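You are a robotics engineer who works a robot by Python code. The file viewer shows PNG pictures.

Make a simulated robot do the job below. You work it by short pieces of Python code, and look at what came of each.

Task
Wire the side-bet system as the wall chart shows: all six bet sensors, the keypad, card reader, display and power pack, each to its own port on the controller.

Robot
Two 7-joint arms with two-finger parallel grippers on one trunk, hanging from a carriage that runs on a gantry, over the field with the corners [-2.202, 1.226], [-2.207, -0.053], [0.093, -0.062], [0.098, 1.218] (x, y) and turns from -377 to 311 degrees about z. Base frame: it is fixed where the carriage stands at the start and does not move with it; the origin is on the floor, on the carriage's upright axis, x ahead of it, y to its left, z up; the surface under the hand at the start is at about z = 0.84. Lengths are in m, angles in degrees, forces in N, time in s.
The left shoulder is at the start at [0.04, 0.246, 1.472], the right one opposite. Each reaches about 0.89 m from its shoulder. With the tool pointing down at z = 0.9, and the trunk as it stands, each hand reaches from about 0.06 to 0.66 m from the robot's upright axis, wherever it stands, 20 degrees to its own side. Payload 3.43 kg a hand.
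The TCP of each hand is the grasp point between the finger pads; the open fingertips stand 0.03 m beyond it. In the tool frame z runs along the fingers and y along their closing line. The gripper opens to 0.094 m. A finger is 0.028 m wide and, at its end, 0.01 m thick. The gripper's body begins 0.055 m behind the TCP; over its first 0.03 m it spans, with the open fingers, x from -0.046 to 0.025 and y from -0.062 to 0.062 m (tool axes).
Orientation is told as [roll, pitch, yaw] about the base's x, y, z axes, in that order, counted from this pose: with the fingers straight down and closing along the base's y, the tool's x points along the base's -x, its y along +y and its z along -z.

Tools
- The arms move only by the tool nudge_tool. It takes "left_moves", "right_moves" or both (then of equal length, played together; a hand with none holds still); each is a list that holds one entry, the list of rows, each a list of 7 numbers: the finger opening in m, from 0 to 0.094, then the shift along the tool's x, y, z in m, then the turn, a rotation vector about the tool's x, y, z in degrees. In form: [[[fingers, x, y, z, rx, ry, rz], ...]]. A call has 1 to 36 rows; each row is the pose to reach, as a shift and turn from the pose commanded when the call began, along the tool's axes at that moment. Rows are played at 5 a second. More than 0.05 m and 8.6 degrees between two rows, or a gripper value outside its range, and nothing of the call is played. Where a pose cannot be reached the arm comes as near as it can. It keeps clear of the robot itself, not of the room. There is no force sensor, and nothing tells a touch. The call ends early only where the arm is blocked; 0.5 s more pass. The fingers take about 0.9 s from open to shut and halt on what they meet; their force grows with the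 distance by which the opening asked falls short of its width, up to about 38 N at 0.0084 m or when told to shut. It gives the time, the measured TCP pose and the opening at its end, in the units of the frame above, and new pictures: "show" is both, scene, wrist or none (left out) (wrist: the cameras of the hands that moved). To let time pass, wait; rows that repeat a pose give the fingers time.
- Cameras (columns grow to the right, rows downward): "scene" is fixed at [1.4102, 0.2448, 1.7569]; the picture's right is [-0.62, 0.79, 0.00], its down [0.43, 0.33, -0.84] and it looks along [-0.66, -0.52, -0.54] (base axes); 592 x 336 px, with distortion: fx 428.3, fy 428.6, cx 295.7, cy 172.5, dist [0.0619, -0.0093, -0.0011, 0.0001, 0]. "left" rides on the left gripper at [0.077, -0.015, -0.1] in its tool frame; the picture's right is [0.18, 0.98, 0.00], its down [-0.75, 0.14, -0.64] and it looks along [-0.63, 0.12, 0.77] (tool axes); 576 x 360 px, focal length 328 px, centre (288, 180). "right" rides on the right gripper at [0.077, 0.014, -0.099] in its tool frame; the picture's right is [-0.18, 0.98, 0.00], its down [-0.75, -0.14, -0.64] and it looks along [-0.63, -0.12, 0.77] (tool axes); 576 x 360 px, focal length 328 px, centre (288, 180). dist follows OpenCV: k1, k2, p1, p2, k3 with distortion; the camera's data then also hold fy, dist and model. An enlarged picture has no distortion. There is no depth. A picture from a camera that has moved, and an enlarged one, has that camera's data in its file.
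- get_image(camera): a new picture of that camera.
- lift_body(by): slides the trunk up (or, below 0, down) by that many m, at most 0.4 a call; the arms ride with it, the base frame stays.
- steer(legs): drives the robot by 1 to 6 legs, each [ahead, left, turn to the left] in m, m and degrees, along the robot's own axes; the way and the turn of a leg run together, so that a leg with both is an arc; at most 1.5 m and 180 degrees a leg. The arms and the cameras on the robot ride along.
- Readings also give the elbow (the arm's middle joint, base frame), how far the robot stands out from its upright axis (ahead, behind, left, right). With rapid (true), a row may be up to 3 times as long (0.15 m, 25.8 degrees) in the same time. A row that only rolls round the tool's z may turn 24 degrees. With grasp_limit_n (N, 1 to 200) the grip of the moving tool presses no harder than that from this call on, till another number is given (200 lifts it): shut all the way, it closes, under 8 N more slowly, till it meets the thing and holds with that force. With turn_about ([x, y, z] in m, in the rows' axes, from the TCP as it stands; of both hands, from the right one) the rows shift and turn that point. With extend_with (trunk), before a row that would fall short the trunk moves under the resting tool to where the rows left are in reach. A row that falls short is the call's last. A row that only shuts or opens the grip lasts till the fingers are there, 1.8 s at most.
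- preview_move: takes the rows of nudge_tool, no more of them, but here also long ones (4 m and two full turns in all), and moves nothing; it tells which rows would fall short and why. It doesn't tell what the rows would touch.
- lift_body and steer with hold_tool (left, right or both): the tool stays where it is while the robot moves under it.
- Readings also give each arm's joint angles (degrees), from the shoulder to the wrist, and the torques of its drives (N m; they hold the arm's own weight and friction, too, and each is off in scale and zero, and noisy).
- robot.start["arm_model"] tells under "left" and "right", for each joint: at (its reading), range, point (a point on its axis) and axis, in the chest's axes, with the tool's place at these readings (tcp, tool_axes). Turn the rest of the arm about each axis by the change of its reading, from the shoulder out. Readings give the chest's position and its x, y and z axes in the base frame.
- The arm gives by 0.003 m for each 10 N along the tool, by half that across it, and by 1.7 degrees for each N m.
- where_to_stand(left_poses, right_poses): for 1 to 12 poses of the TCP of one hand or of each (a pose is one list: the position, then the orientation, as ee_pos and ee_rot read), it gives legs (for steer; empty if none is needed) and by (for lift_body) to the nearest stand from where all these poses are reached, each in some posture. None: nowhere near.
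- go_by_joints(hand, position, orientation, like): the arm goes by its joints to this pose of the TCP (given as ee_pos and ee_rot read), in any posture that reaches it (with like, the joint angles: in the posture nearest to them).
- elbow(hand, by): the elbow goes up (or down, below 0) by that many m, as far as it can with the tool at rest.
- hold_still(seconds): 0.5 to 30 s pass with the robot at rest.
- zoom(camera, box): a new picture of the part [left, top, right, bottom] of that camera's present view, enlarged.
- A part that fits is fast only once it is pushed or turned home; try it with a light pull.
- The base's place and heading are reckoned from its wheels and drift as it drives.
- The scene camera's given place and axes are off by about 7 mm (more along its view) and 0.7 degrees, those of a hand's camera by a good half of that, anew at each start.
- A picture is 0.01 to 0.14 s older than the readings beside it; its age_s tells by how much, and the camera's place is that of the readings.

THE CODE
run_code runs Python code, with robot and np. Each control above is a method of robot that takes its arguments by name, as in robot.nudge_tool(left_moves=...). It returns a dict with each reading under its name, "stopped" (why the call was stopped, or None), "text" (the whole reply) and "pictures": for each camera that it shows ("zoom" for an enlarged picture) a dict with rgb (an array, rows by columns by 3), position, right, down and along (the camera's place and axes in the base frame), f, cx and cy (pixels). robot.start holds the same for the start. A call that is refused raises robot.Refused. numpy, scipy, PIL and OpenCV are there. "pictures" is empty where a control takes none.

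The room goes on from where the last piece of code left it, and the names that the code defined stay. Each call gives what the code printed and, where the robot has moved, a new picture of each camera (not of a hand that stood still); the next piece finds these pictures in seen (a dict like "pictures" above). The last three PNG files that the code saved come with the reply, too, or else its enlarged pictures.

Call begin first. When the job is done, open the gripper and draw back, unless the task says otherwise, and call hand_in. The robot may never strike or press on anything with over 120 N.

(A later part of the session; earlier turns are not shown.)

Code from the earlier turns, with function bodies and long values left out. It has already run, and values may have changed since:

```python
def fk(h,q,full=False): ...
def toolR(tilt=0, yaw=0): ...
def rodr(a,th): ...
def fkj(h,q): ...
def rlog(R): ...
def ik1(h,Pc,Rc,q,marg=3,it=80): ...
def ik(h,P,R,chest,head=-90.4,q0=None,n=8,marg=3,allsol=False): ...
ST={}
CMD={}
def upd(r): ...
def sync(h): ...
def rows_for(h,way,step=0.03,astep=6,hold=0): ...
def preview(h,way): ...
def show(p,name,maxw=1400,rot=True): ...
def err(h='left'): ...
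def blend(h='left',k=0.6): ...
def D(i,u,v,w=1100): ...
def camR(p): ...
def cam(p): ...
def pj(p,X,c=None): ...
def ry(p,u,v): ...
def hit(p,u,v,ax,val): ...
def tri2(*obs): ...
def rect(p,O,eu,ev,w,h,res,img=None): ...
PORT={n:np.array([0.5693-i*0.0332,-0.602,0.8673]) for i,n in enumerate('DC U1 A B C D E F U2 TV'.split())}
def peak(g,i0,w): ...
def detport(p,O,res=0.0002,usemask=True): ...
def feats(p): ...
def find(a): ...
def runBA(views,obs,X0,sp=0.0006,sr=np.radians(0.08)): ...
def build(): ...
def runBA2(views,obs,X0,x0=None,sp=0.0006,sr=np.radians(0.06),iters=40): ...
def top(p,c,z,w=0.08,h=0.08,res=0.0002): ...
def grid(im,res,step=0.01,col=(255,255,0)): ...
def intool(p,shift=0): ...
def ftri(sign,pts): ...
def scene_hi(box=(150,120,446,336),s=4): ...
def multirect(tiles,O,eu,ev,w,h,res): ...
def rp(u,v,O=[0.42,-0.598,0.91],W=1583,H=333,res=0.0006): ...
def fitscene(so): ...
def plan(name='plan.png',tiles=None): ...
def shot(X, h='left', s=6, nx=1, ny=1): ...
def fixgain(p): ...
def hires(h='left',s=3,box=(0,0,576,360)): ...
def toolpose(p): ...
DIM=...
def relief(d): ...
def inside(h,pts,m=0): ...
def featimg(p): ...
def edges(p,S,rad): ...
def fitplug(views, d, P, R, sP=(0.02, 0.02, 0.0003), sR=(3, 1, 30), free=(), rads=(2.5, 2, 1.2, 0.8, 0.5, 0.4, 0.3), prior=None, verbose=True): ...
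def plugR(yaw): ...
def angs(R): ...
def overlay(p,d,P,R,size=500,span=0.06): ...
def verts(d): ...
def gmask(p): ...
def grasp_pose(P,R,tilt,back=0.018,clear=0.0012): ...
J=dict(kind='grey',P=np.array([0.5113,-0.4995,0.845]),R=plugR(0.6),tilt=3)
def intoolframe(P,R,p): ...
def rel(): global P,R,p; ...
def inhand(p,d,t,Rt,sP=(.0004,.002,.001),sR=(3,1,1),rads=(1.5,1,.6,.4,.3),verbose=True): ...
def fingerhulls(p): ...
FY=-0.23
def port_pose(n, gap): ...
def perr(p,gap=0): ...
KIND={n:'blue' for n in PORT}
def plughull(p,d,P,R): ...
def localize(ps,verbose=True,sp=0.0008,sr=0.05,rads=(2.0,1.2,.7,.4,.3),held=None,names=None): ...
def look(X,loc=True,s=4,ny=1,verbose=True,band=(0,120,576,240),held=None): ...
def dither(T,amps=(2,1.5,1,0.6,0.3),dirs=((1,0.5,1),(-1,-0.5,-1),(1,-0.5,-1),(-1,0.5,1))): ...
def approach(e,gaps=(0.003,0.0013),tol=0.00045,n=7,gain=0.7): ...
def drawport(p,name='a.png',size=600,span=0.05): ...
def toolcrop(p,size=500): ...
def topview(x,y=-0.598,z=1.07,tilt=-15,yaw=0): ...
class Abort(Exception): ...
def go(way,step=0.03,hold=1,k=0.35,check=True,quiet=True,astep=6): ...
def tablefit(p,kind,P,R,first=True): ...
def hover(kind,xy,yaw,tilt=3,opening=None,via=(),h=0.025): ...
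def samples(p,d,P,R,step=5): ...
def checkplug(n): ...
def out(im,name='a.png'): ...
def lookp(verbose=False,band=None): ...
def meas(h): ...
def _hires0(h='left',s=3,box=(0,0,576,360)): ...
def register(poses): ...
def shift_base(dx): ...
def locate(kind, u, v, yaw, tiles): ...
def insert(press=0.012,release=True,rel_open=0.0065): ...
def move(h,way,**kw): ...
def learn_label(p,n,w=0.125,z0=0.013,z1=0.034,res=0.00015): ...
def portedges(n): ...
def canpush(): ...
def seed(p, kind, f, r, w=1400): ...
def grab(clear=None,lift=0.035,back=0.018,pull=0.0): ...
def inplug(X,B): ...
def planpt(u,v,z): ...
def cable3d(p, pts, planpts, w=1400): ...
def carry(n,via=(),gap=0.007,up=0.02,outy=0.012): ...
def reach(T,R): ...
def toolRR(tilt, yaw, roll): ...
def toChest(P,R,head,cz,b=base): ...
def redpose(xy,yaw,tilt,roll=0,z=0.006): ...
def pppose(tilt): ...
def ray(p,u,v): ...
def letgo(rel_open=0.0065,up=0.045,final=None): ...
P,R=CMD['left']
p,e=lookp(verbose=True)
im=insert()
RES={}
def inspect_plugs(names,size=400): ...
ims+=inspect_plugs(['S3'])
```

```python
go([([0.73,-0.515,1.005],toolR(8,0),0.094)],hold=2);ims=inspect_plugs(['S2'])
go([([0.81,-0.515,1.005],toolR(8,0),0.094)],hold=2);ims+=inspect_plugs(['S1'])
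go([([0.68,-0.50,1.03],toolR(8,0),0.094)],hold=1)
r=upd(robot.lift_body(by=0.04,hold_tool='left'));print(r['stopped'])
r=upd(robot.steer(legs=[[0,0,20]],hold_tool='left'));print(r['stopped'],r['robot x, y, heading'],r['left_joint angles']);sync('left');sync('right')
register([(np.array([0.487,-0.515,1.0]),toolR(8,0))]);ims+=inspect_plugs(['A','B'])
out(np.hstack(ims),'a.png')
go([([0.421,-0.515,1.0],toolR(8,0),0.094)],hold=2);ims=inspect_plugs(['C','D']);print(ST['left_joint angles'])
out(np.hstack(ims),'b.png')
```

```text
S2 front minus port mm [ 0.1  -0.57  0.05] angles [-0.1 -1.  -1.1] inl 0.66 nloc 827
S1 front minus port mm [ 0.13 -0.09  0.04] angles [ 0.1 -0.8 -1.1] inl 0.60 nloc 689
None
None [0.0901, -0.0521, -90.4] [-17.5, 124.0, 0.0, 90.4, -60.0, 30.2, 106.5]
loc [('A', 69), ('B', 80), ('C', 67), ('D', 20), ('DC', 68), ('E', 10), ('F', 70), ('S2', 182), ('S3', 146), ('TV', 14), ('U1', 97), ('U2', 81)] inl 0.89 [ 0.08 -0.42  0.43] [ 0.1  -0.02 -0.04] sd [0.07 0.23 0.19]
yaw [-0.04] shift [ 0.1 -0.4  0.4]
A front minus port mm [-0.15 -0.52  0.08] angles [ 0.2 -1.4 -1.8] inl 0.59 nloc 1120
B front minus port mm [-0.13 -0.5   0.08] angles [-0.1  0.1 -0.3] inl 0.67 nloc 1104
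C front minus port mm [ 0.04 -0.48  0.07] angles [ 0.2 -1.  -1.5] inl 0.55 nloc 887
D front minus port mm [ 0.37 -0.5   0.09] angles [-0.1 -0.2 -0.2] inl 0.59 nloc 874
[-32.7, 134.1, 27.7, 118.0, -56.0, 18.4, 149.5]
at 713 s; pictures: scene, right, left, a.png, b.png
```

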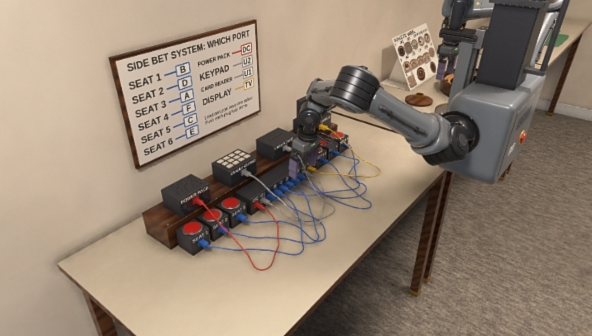

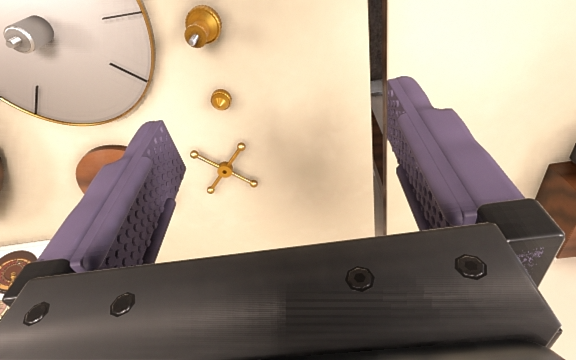

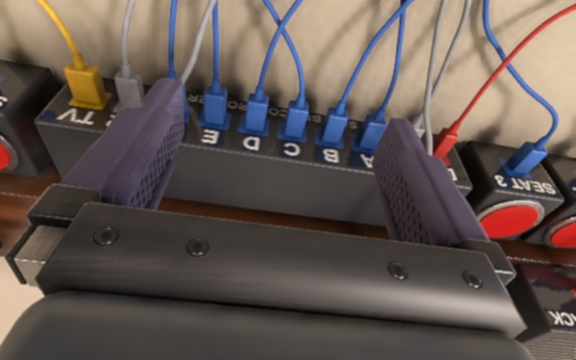

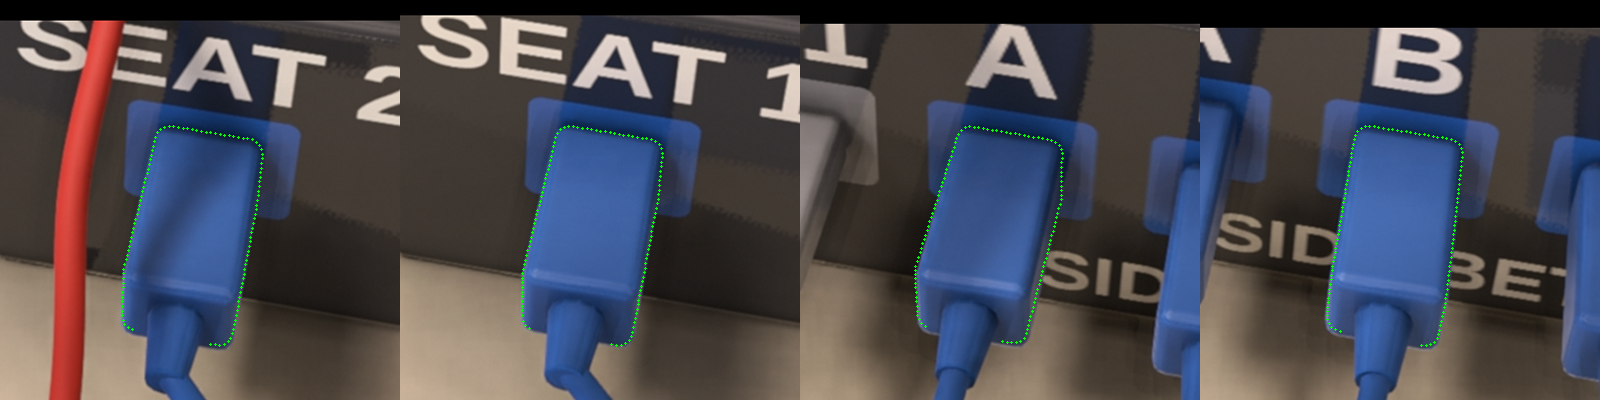

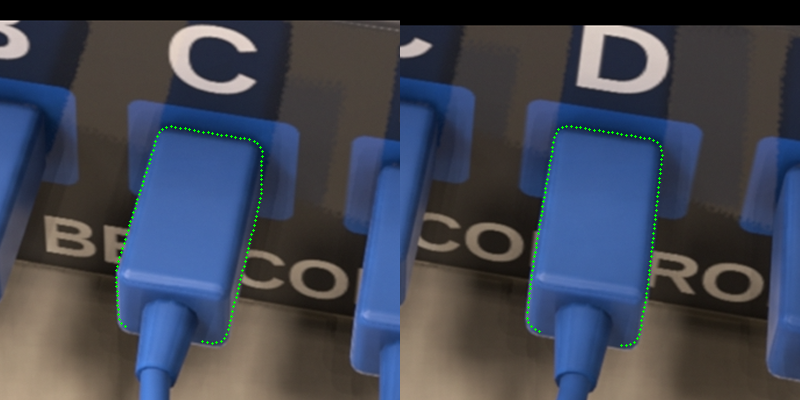

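```python
go([([0.50,-0.50,1.03],toolR(8,0),0.094)],hold=1)
shift_base(-0.17)
register([(np.array([0.355,-0.515,1.0]),toolR(8,0))]);ims=inspect_plugs(['E','F'])
go([([0.289,-0.515,1.0],toolR(8,0),0.094)],hold=2);ims+=inspect_plugs(['U2','TV'])
out(np.hstack(ims),'a.png')
go([([0.31,-0.53,1.045],toolR(10,0),0.094),([0.32,-0.61,1.045],toolR(12,0),0.094)],hold=2);ims=inspect_plugs(['CR'])
go([([0.33,-0.50,1.04],toolR(8,0),0.094)],hold=1)
shift_base(-0.21)
register([(np.array([0.19,-0.515,1.0]),toolR(8,0))]);ims+=inspect_plugs(['S4'])
go([([0.11,-0.515,1.005],toolR(8,0),0.094)],hold=2);ims+=inspect_plugs(['S5']);print(ST['left_joint angles'])
out(np.hstack(ims),'b.png')
```

```text
None [-0.0754, -0.0502, -90.0] [-0.0798, -0.0523, 1.1815]
loc [('A', 8), ('C', 34), ('D', 75), ('DC', 92), ('E', 78), ('F', 56), ('S3', 16), ('S4', 32), ('TV', 19), ('U1', 100), ('U2', 128)] inl 0.88 [-0.72 -0.61  0.81] [ 0.12 -0.   -0.09] sd [0.09 0.27 0.21]
yaw [-0.09] shift [-0.7 -0.6  0.8]
E front minus port mm [-0.26 -0.29  0.06] angles [ 0.3 -0.5 -2. ] inl 0.54 nloc 809
F front minus port mm [ 0.32 -0.31  0.07] angles [-0.  -0.2 -0.3] inl 0.64 nloc 839
U2 front minus port mm [0.08 0.43 0.06] angles [-0.3 -1.2 -0.7] inl 0.79 nloc 1031
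TV front minus port mm [ 0.04 -0.39 -0.02] angles [0.8 0.6 0.1] inl 0.81 nloc 949
CR front minus port mm [0.19 0.26 0.06] angles [-0.6 -1.  -0.7] inl 0.76 nloc 1053
None [-0.293, -0.0538, -90.2] [-0.302, -0.0523, 1.1812]
loc [('B', 24), ('C', 41), ('D', 56), ('E', 50), ('F', 7), ('S4', 39), ('S5', 74), ('S6', 204), ('TV', 75)] inl 0.89 [0.85 0.01 1.12] [0.17 0.12 0.06] sd [0.09 0.3  0.25]
yaw [0.06] shift [0.9 0.  1.1]
S4 front minus port mm [ 0.21 -0.52  0.05] angles [-0.1 -1.1 -1.2] inl 0.71 nloc 601
S5 front minus port mm [ 0.22 -0.52  0.04] angles [ 0.  -0.4 -0.7] inl 0.73 nloc 746
[-29.0, 125.5, 22.9, 111.4, -61.6, 18.8, 134.4]
at 726 s; pictures: scene, right, left, a.png, b.png
```

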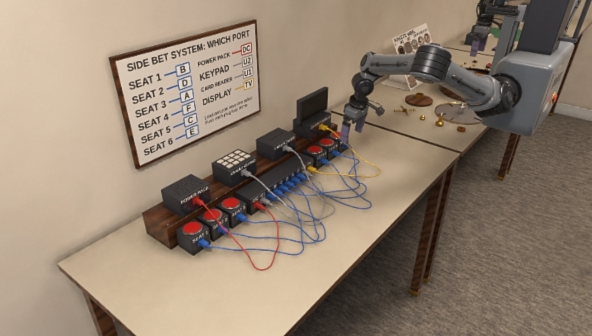

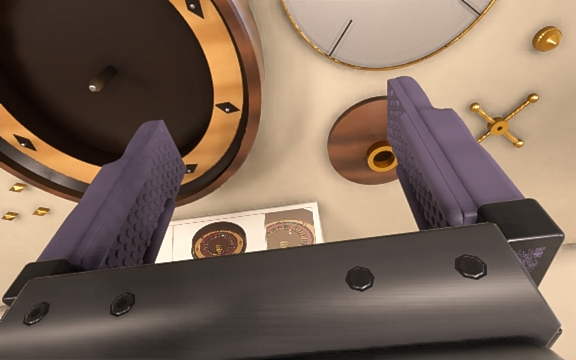

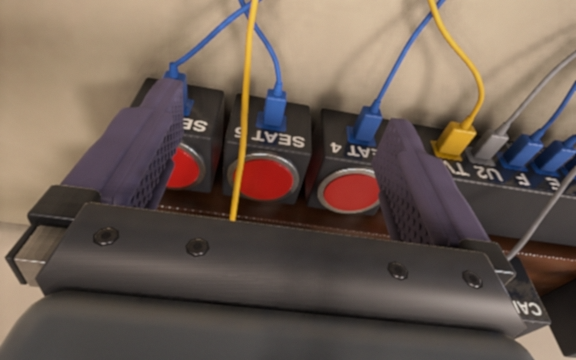

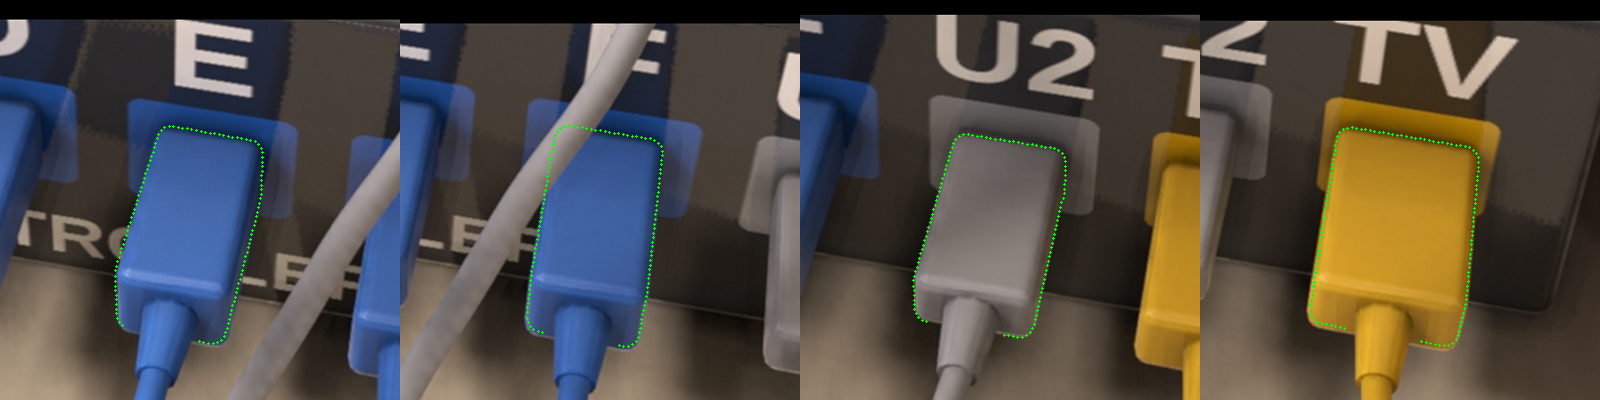

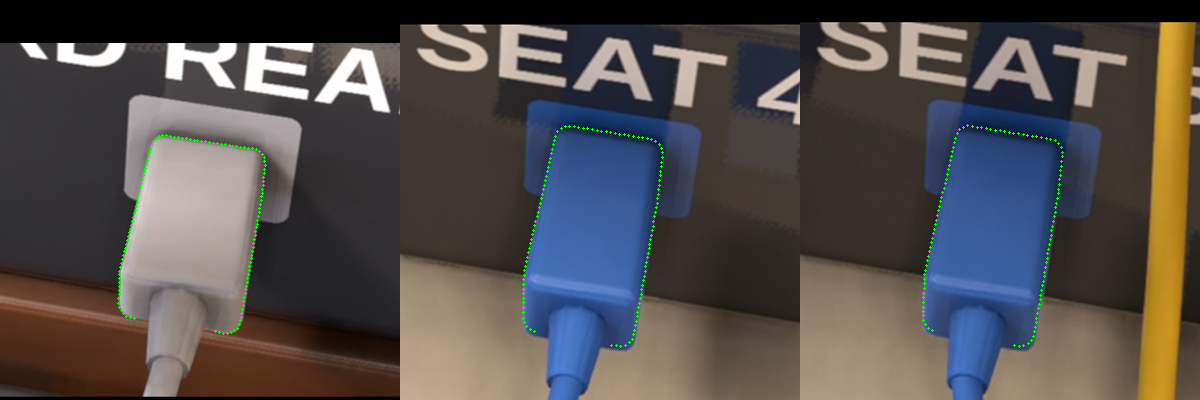

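```python
go([([0.04,-0.515,1.005],toolR(8,0),0.094)],hold=2);ims=inspect_plugs(['S6'])
go([([0.08,-0.53,1.045],toolR(10,0),0.094),([0.09,-0.60,1.045],toolR(14,0),0.094)],hold=2);ims+=inspect_plugs(['DP'])
out(np.hstack(ims),'a.png')
go([([0.12,-0.50,1.05],toolR(5,0),0.094),([0.235,-0.40,1.03],toolR(-12,0),0.094)],hold=2);print(ST['left_joint angles'])
p=hires(s=3,box=(0,0,576,240));out(p['rgb'][::-1,::-1].copy(),'b.png')
tl=plan('c.png')
```

```text
S6 front minus port mm [ 0.27 -0.56  0.08] angles [-0.1  0.2 -0.1] inl 0.62 nloc 754
DP front minus port mm [ 0.45 -0.21  0.13] angles [ 0.9 -0.5 -1.1] inl 0.70 nloc 1094
[-12.9, 132.1, -6.2, 105.5, -69.6, 38.3, 110.6]
at 731 s; pictures: scene, left, a.png, b.png, c.png
```

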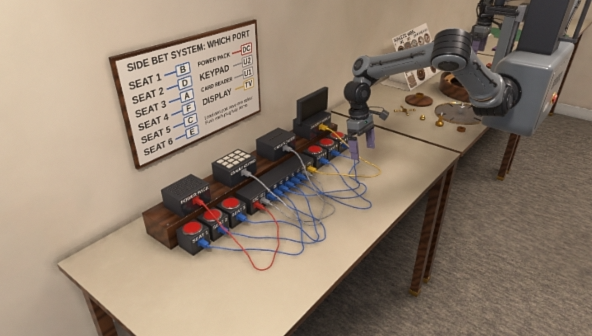

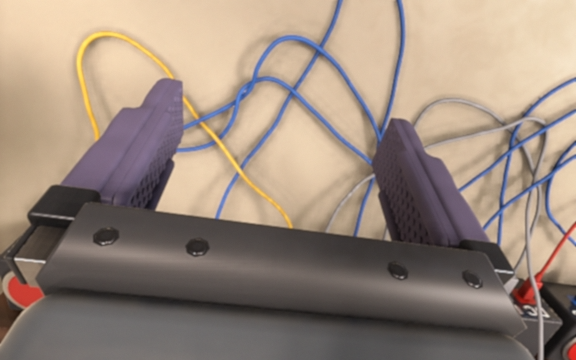

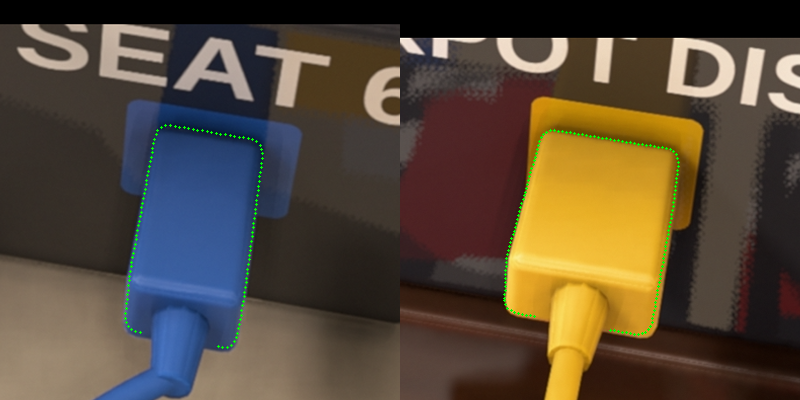

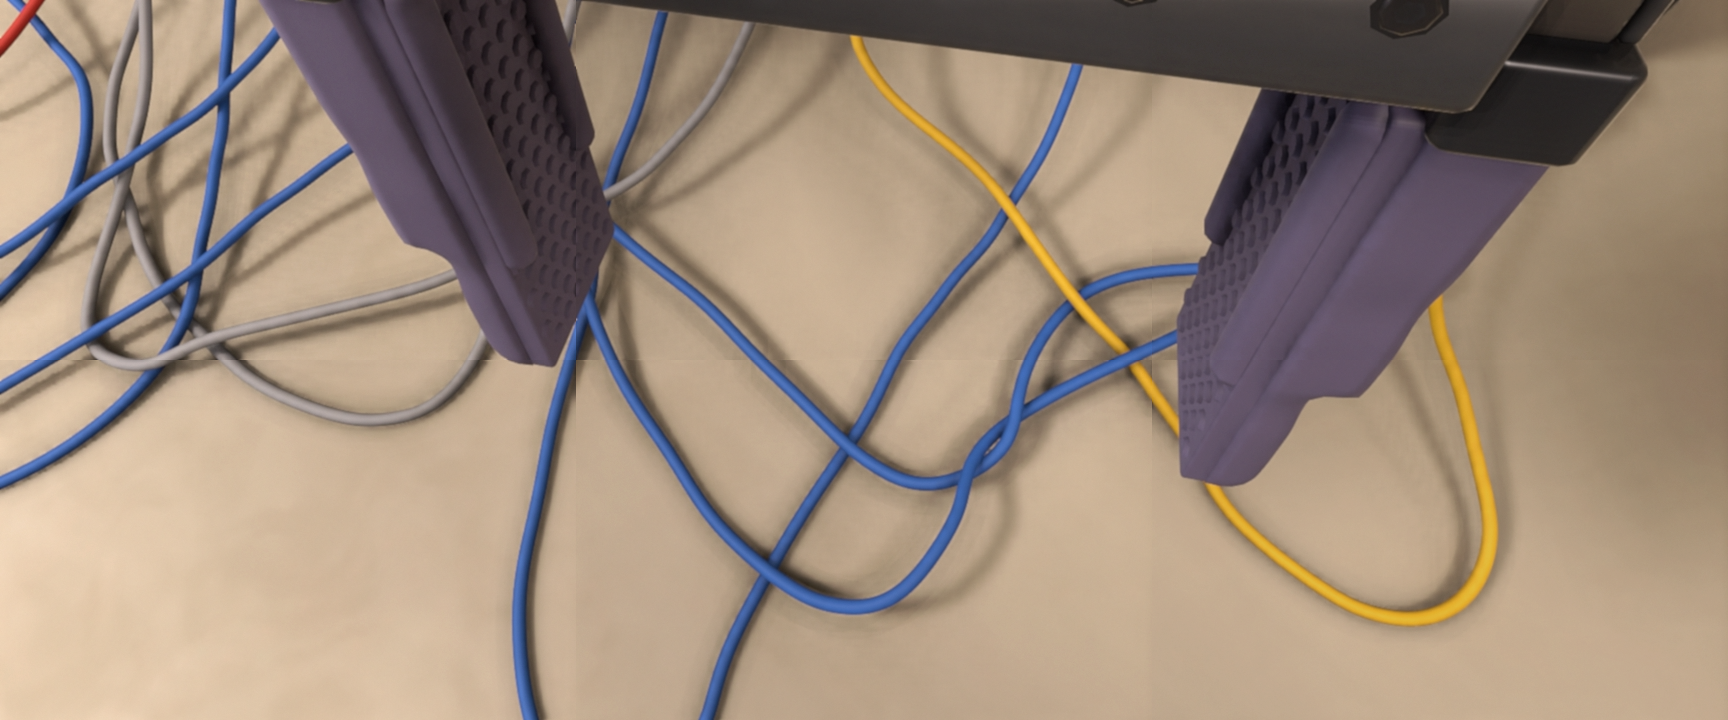

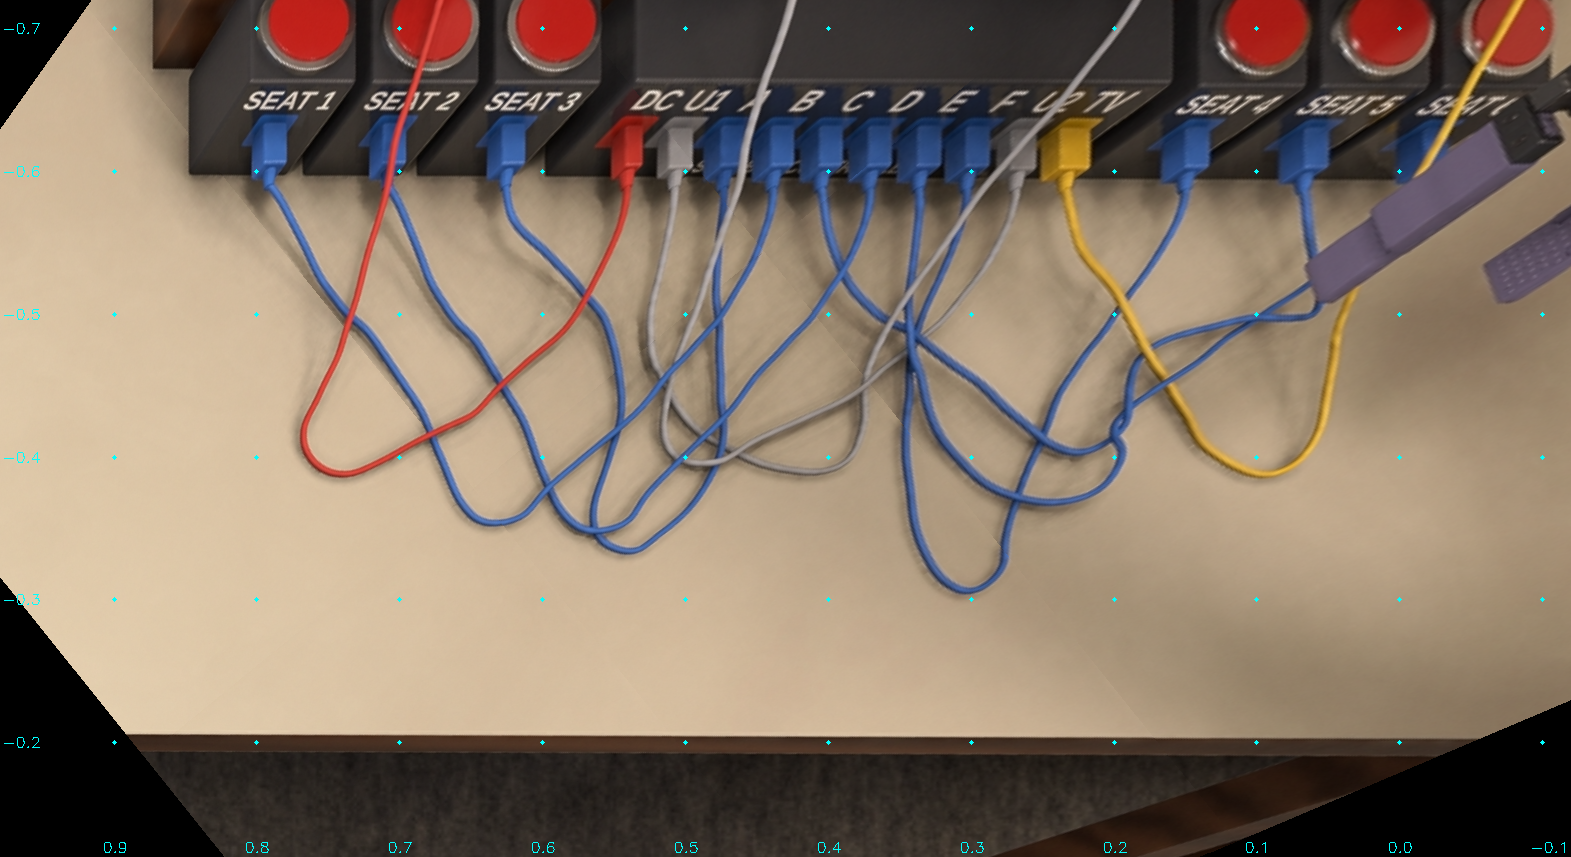

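```python
go([([0.37,-0.45,1.02],toolR(-3,0),0.094)],hold=2);print(ST['left_joint angles'])
p=hires(s=3,box=(0,0,576,240));out(p['rgb'][::-1,::-1].copy(),'a.png')
go([([0.30,-0.44,1.04],toolR(0,0),0.094)],hold=1)
shift_base(0.22)
go([([0.52,-0.44,1.02],toolR(-3,0),0.094)],hold=2);print(ST['left_joint angles'])
p=hires(s=3,box=(0,0,576,240));out(p['rgb'][::-1,::-1].copy(),'b.png')
z=robot.zoom(camera='scene',box=[90,10,290,175]);out(z['pictures']['zoom']['rgb'],'c.png')
```

```text
[-25.8, 129.5, -9.7, 76.1, -61.5, 43.4, 92.6]
None [-0.0786, -0.0487, -90.0] [-0.0795, -0.0517, 1.182]
[-16.2, 127.8, -7.4, 92.9, -64.0, 35.3, 103.4]
at 737 s; pictures: scene, right, left, a.png, b.png, c.png
```

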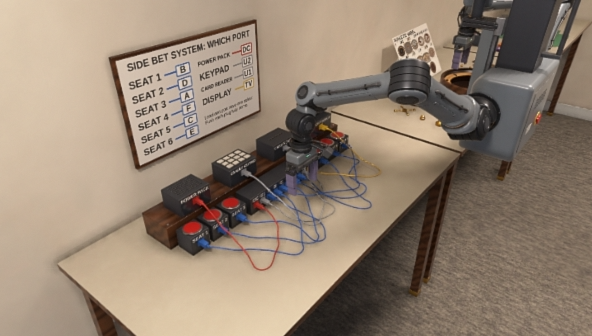

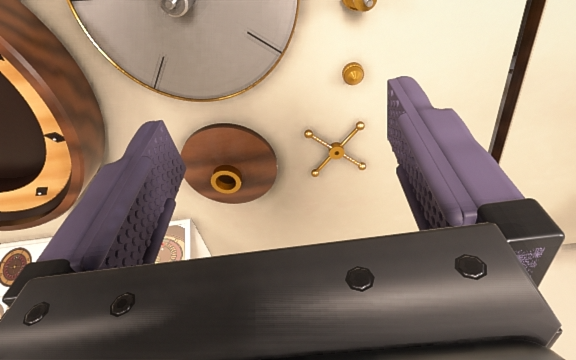

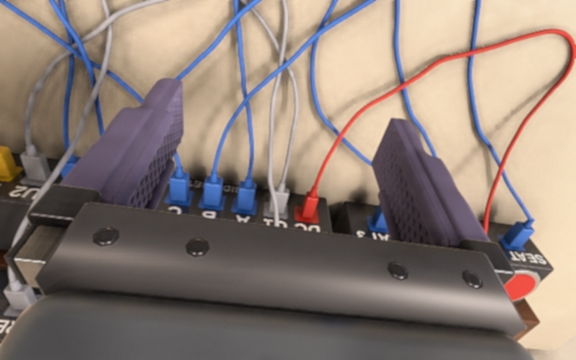

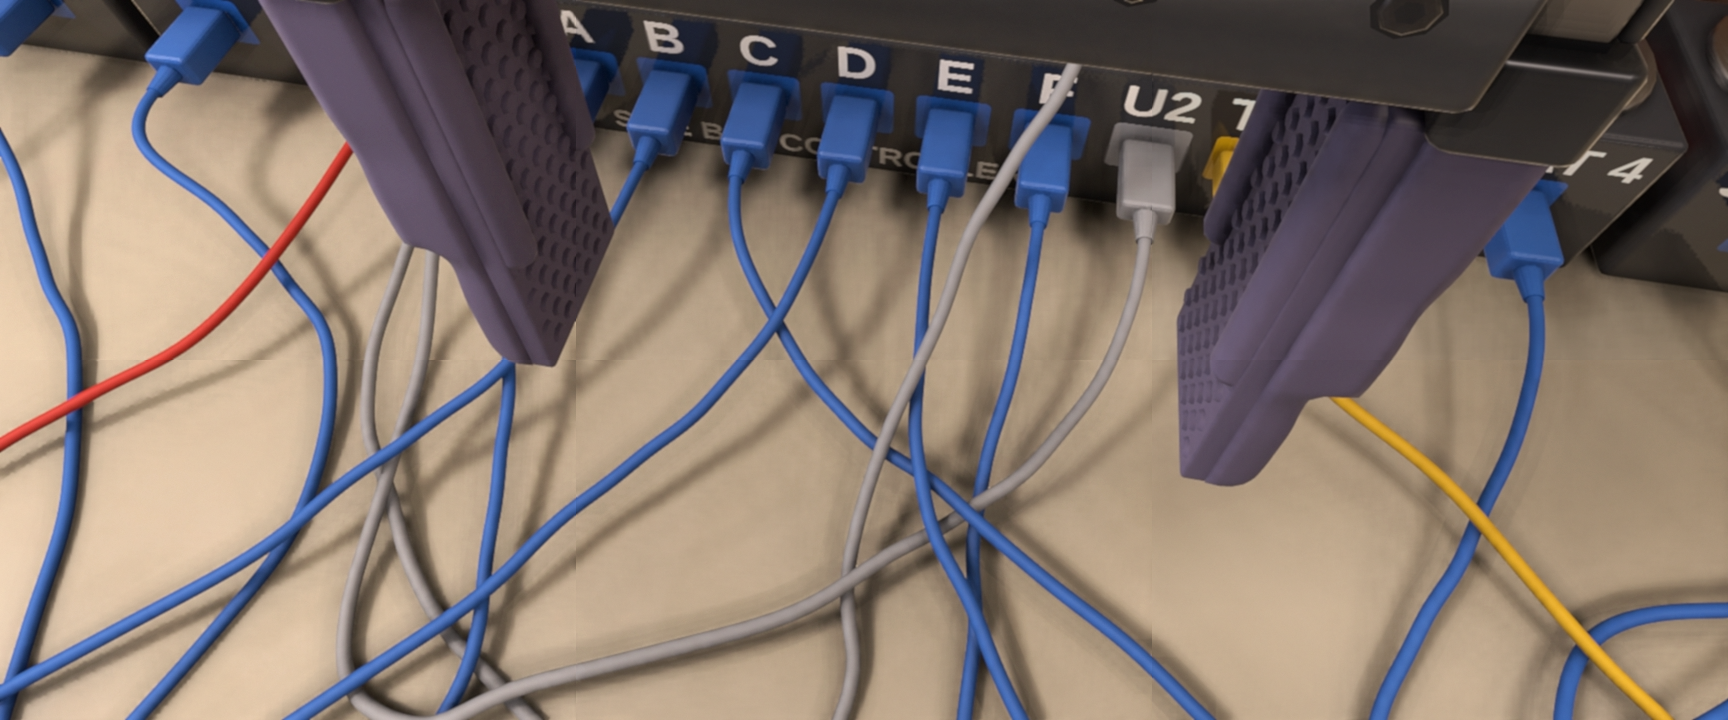

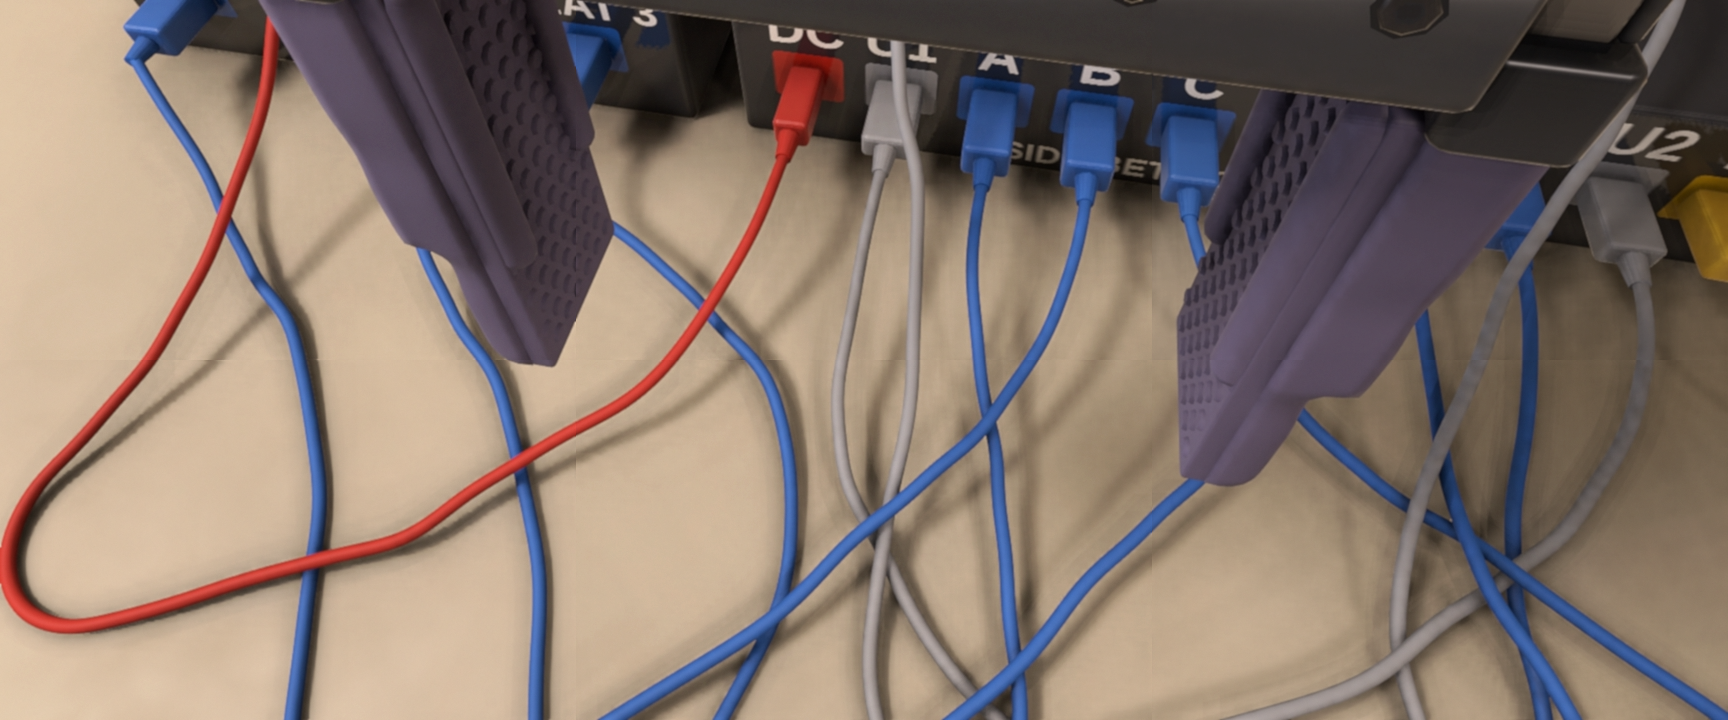

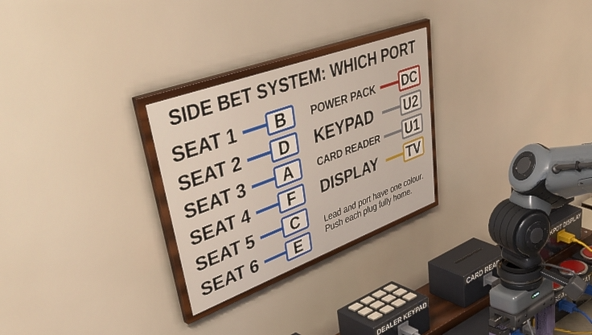

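```python
go([([0.50,-0.40,1.10],toolR(0,0),0.094),([0.46,-0.30,1.16],toolR(0,0),0.094)],hold=1)
r=upd(robot.lift_body(by=0.12));print(r['stopped']);sync('left');sync('right')
r=robot.hold_still(seconds=5);print(r['text'][:420])
z=robot.zoom(camera='scene',box=[130,90,400,290]);out(z['pictures']['zoom']['rgb'],'b.png')
tl=plan('c.png')
```

```text
None
clock: 746.6
left_ee_pos: [0.4601, -0.2986, 1.2794]
left_ee_rot: [0.1, -0.1, -89.9]
left_opening: 0.0941
left_joint angles: [24.8, 143.0, -23.2, 116.9, -75.1, 46.3, 100.4]
left_joint torques: [1.7, 10.97, 7.3, -5.27, 0.14, -0.23, 0.17]
left_elbow: [0.3808, -0.0064, 1.5518]
right_ee_pos: [-0.5466, -0.3774, 1.2576]
right_ee_rot: [0.0, 0.0, -89.8]
right_opening: 0.0938
right_joint angles: [11.4, 135.3, -3.7, 118.9, -73.
at 747 s; pictures: scene, right, left, b.png, c.png
```

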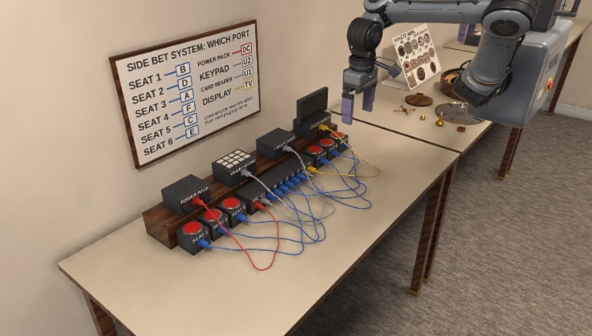

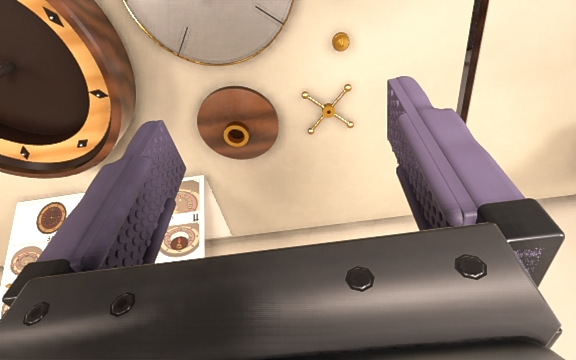

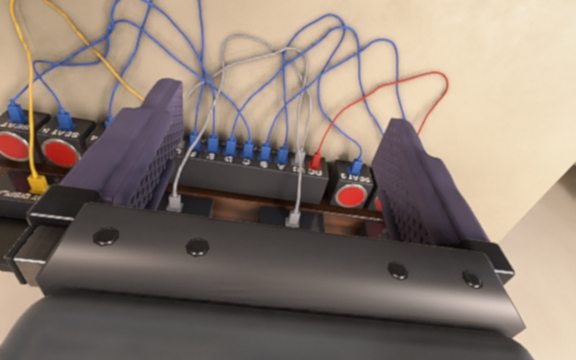

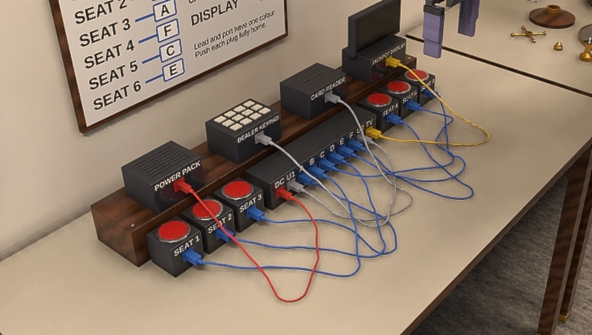

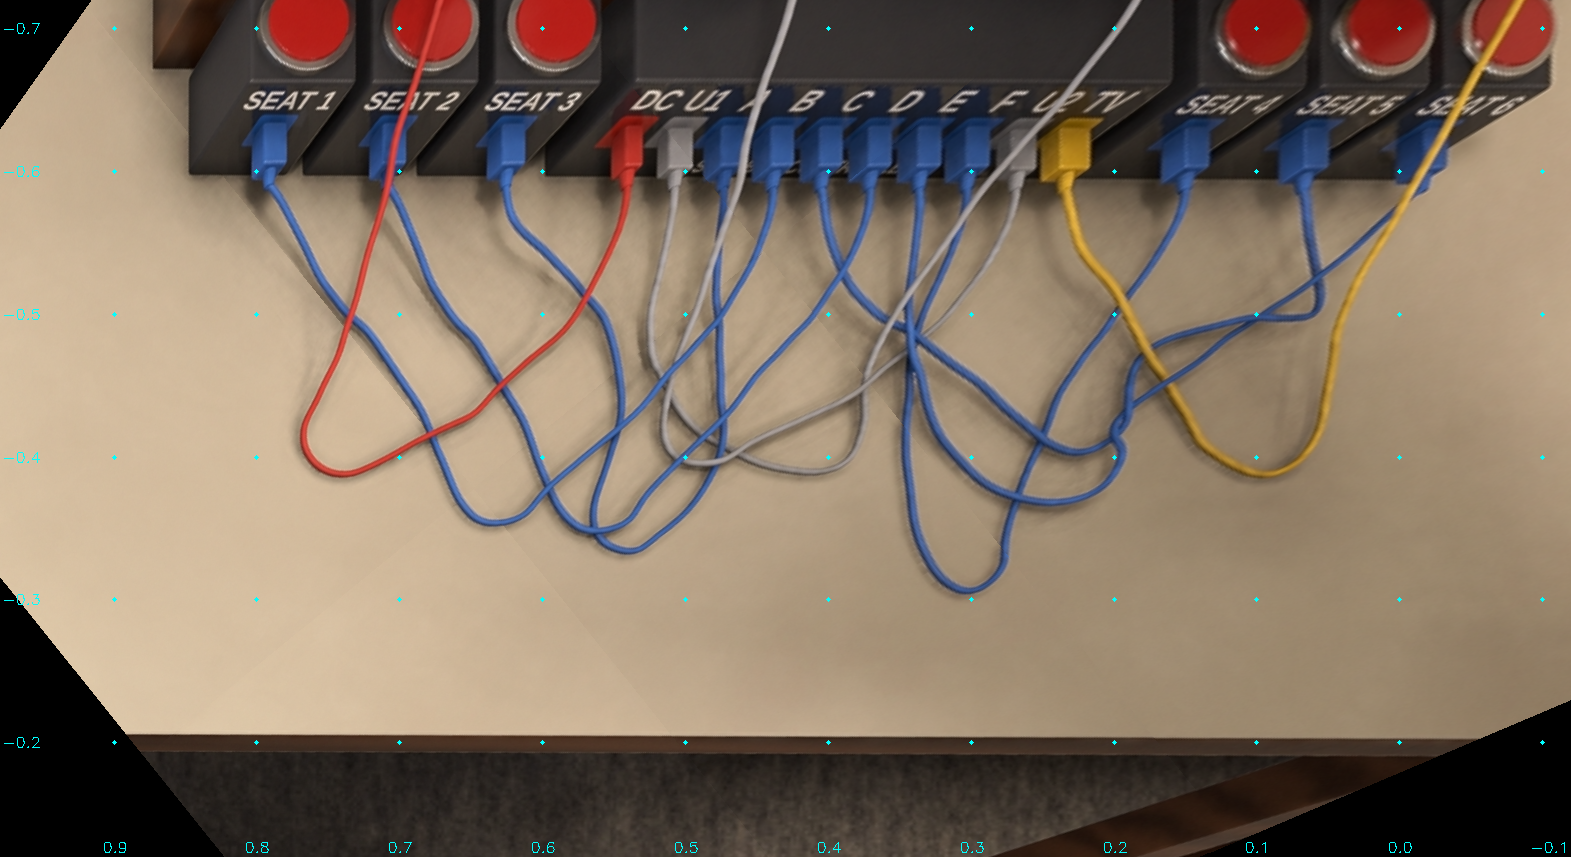

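Request:
hand_in()

```text
Handed in.
```

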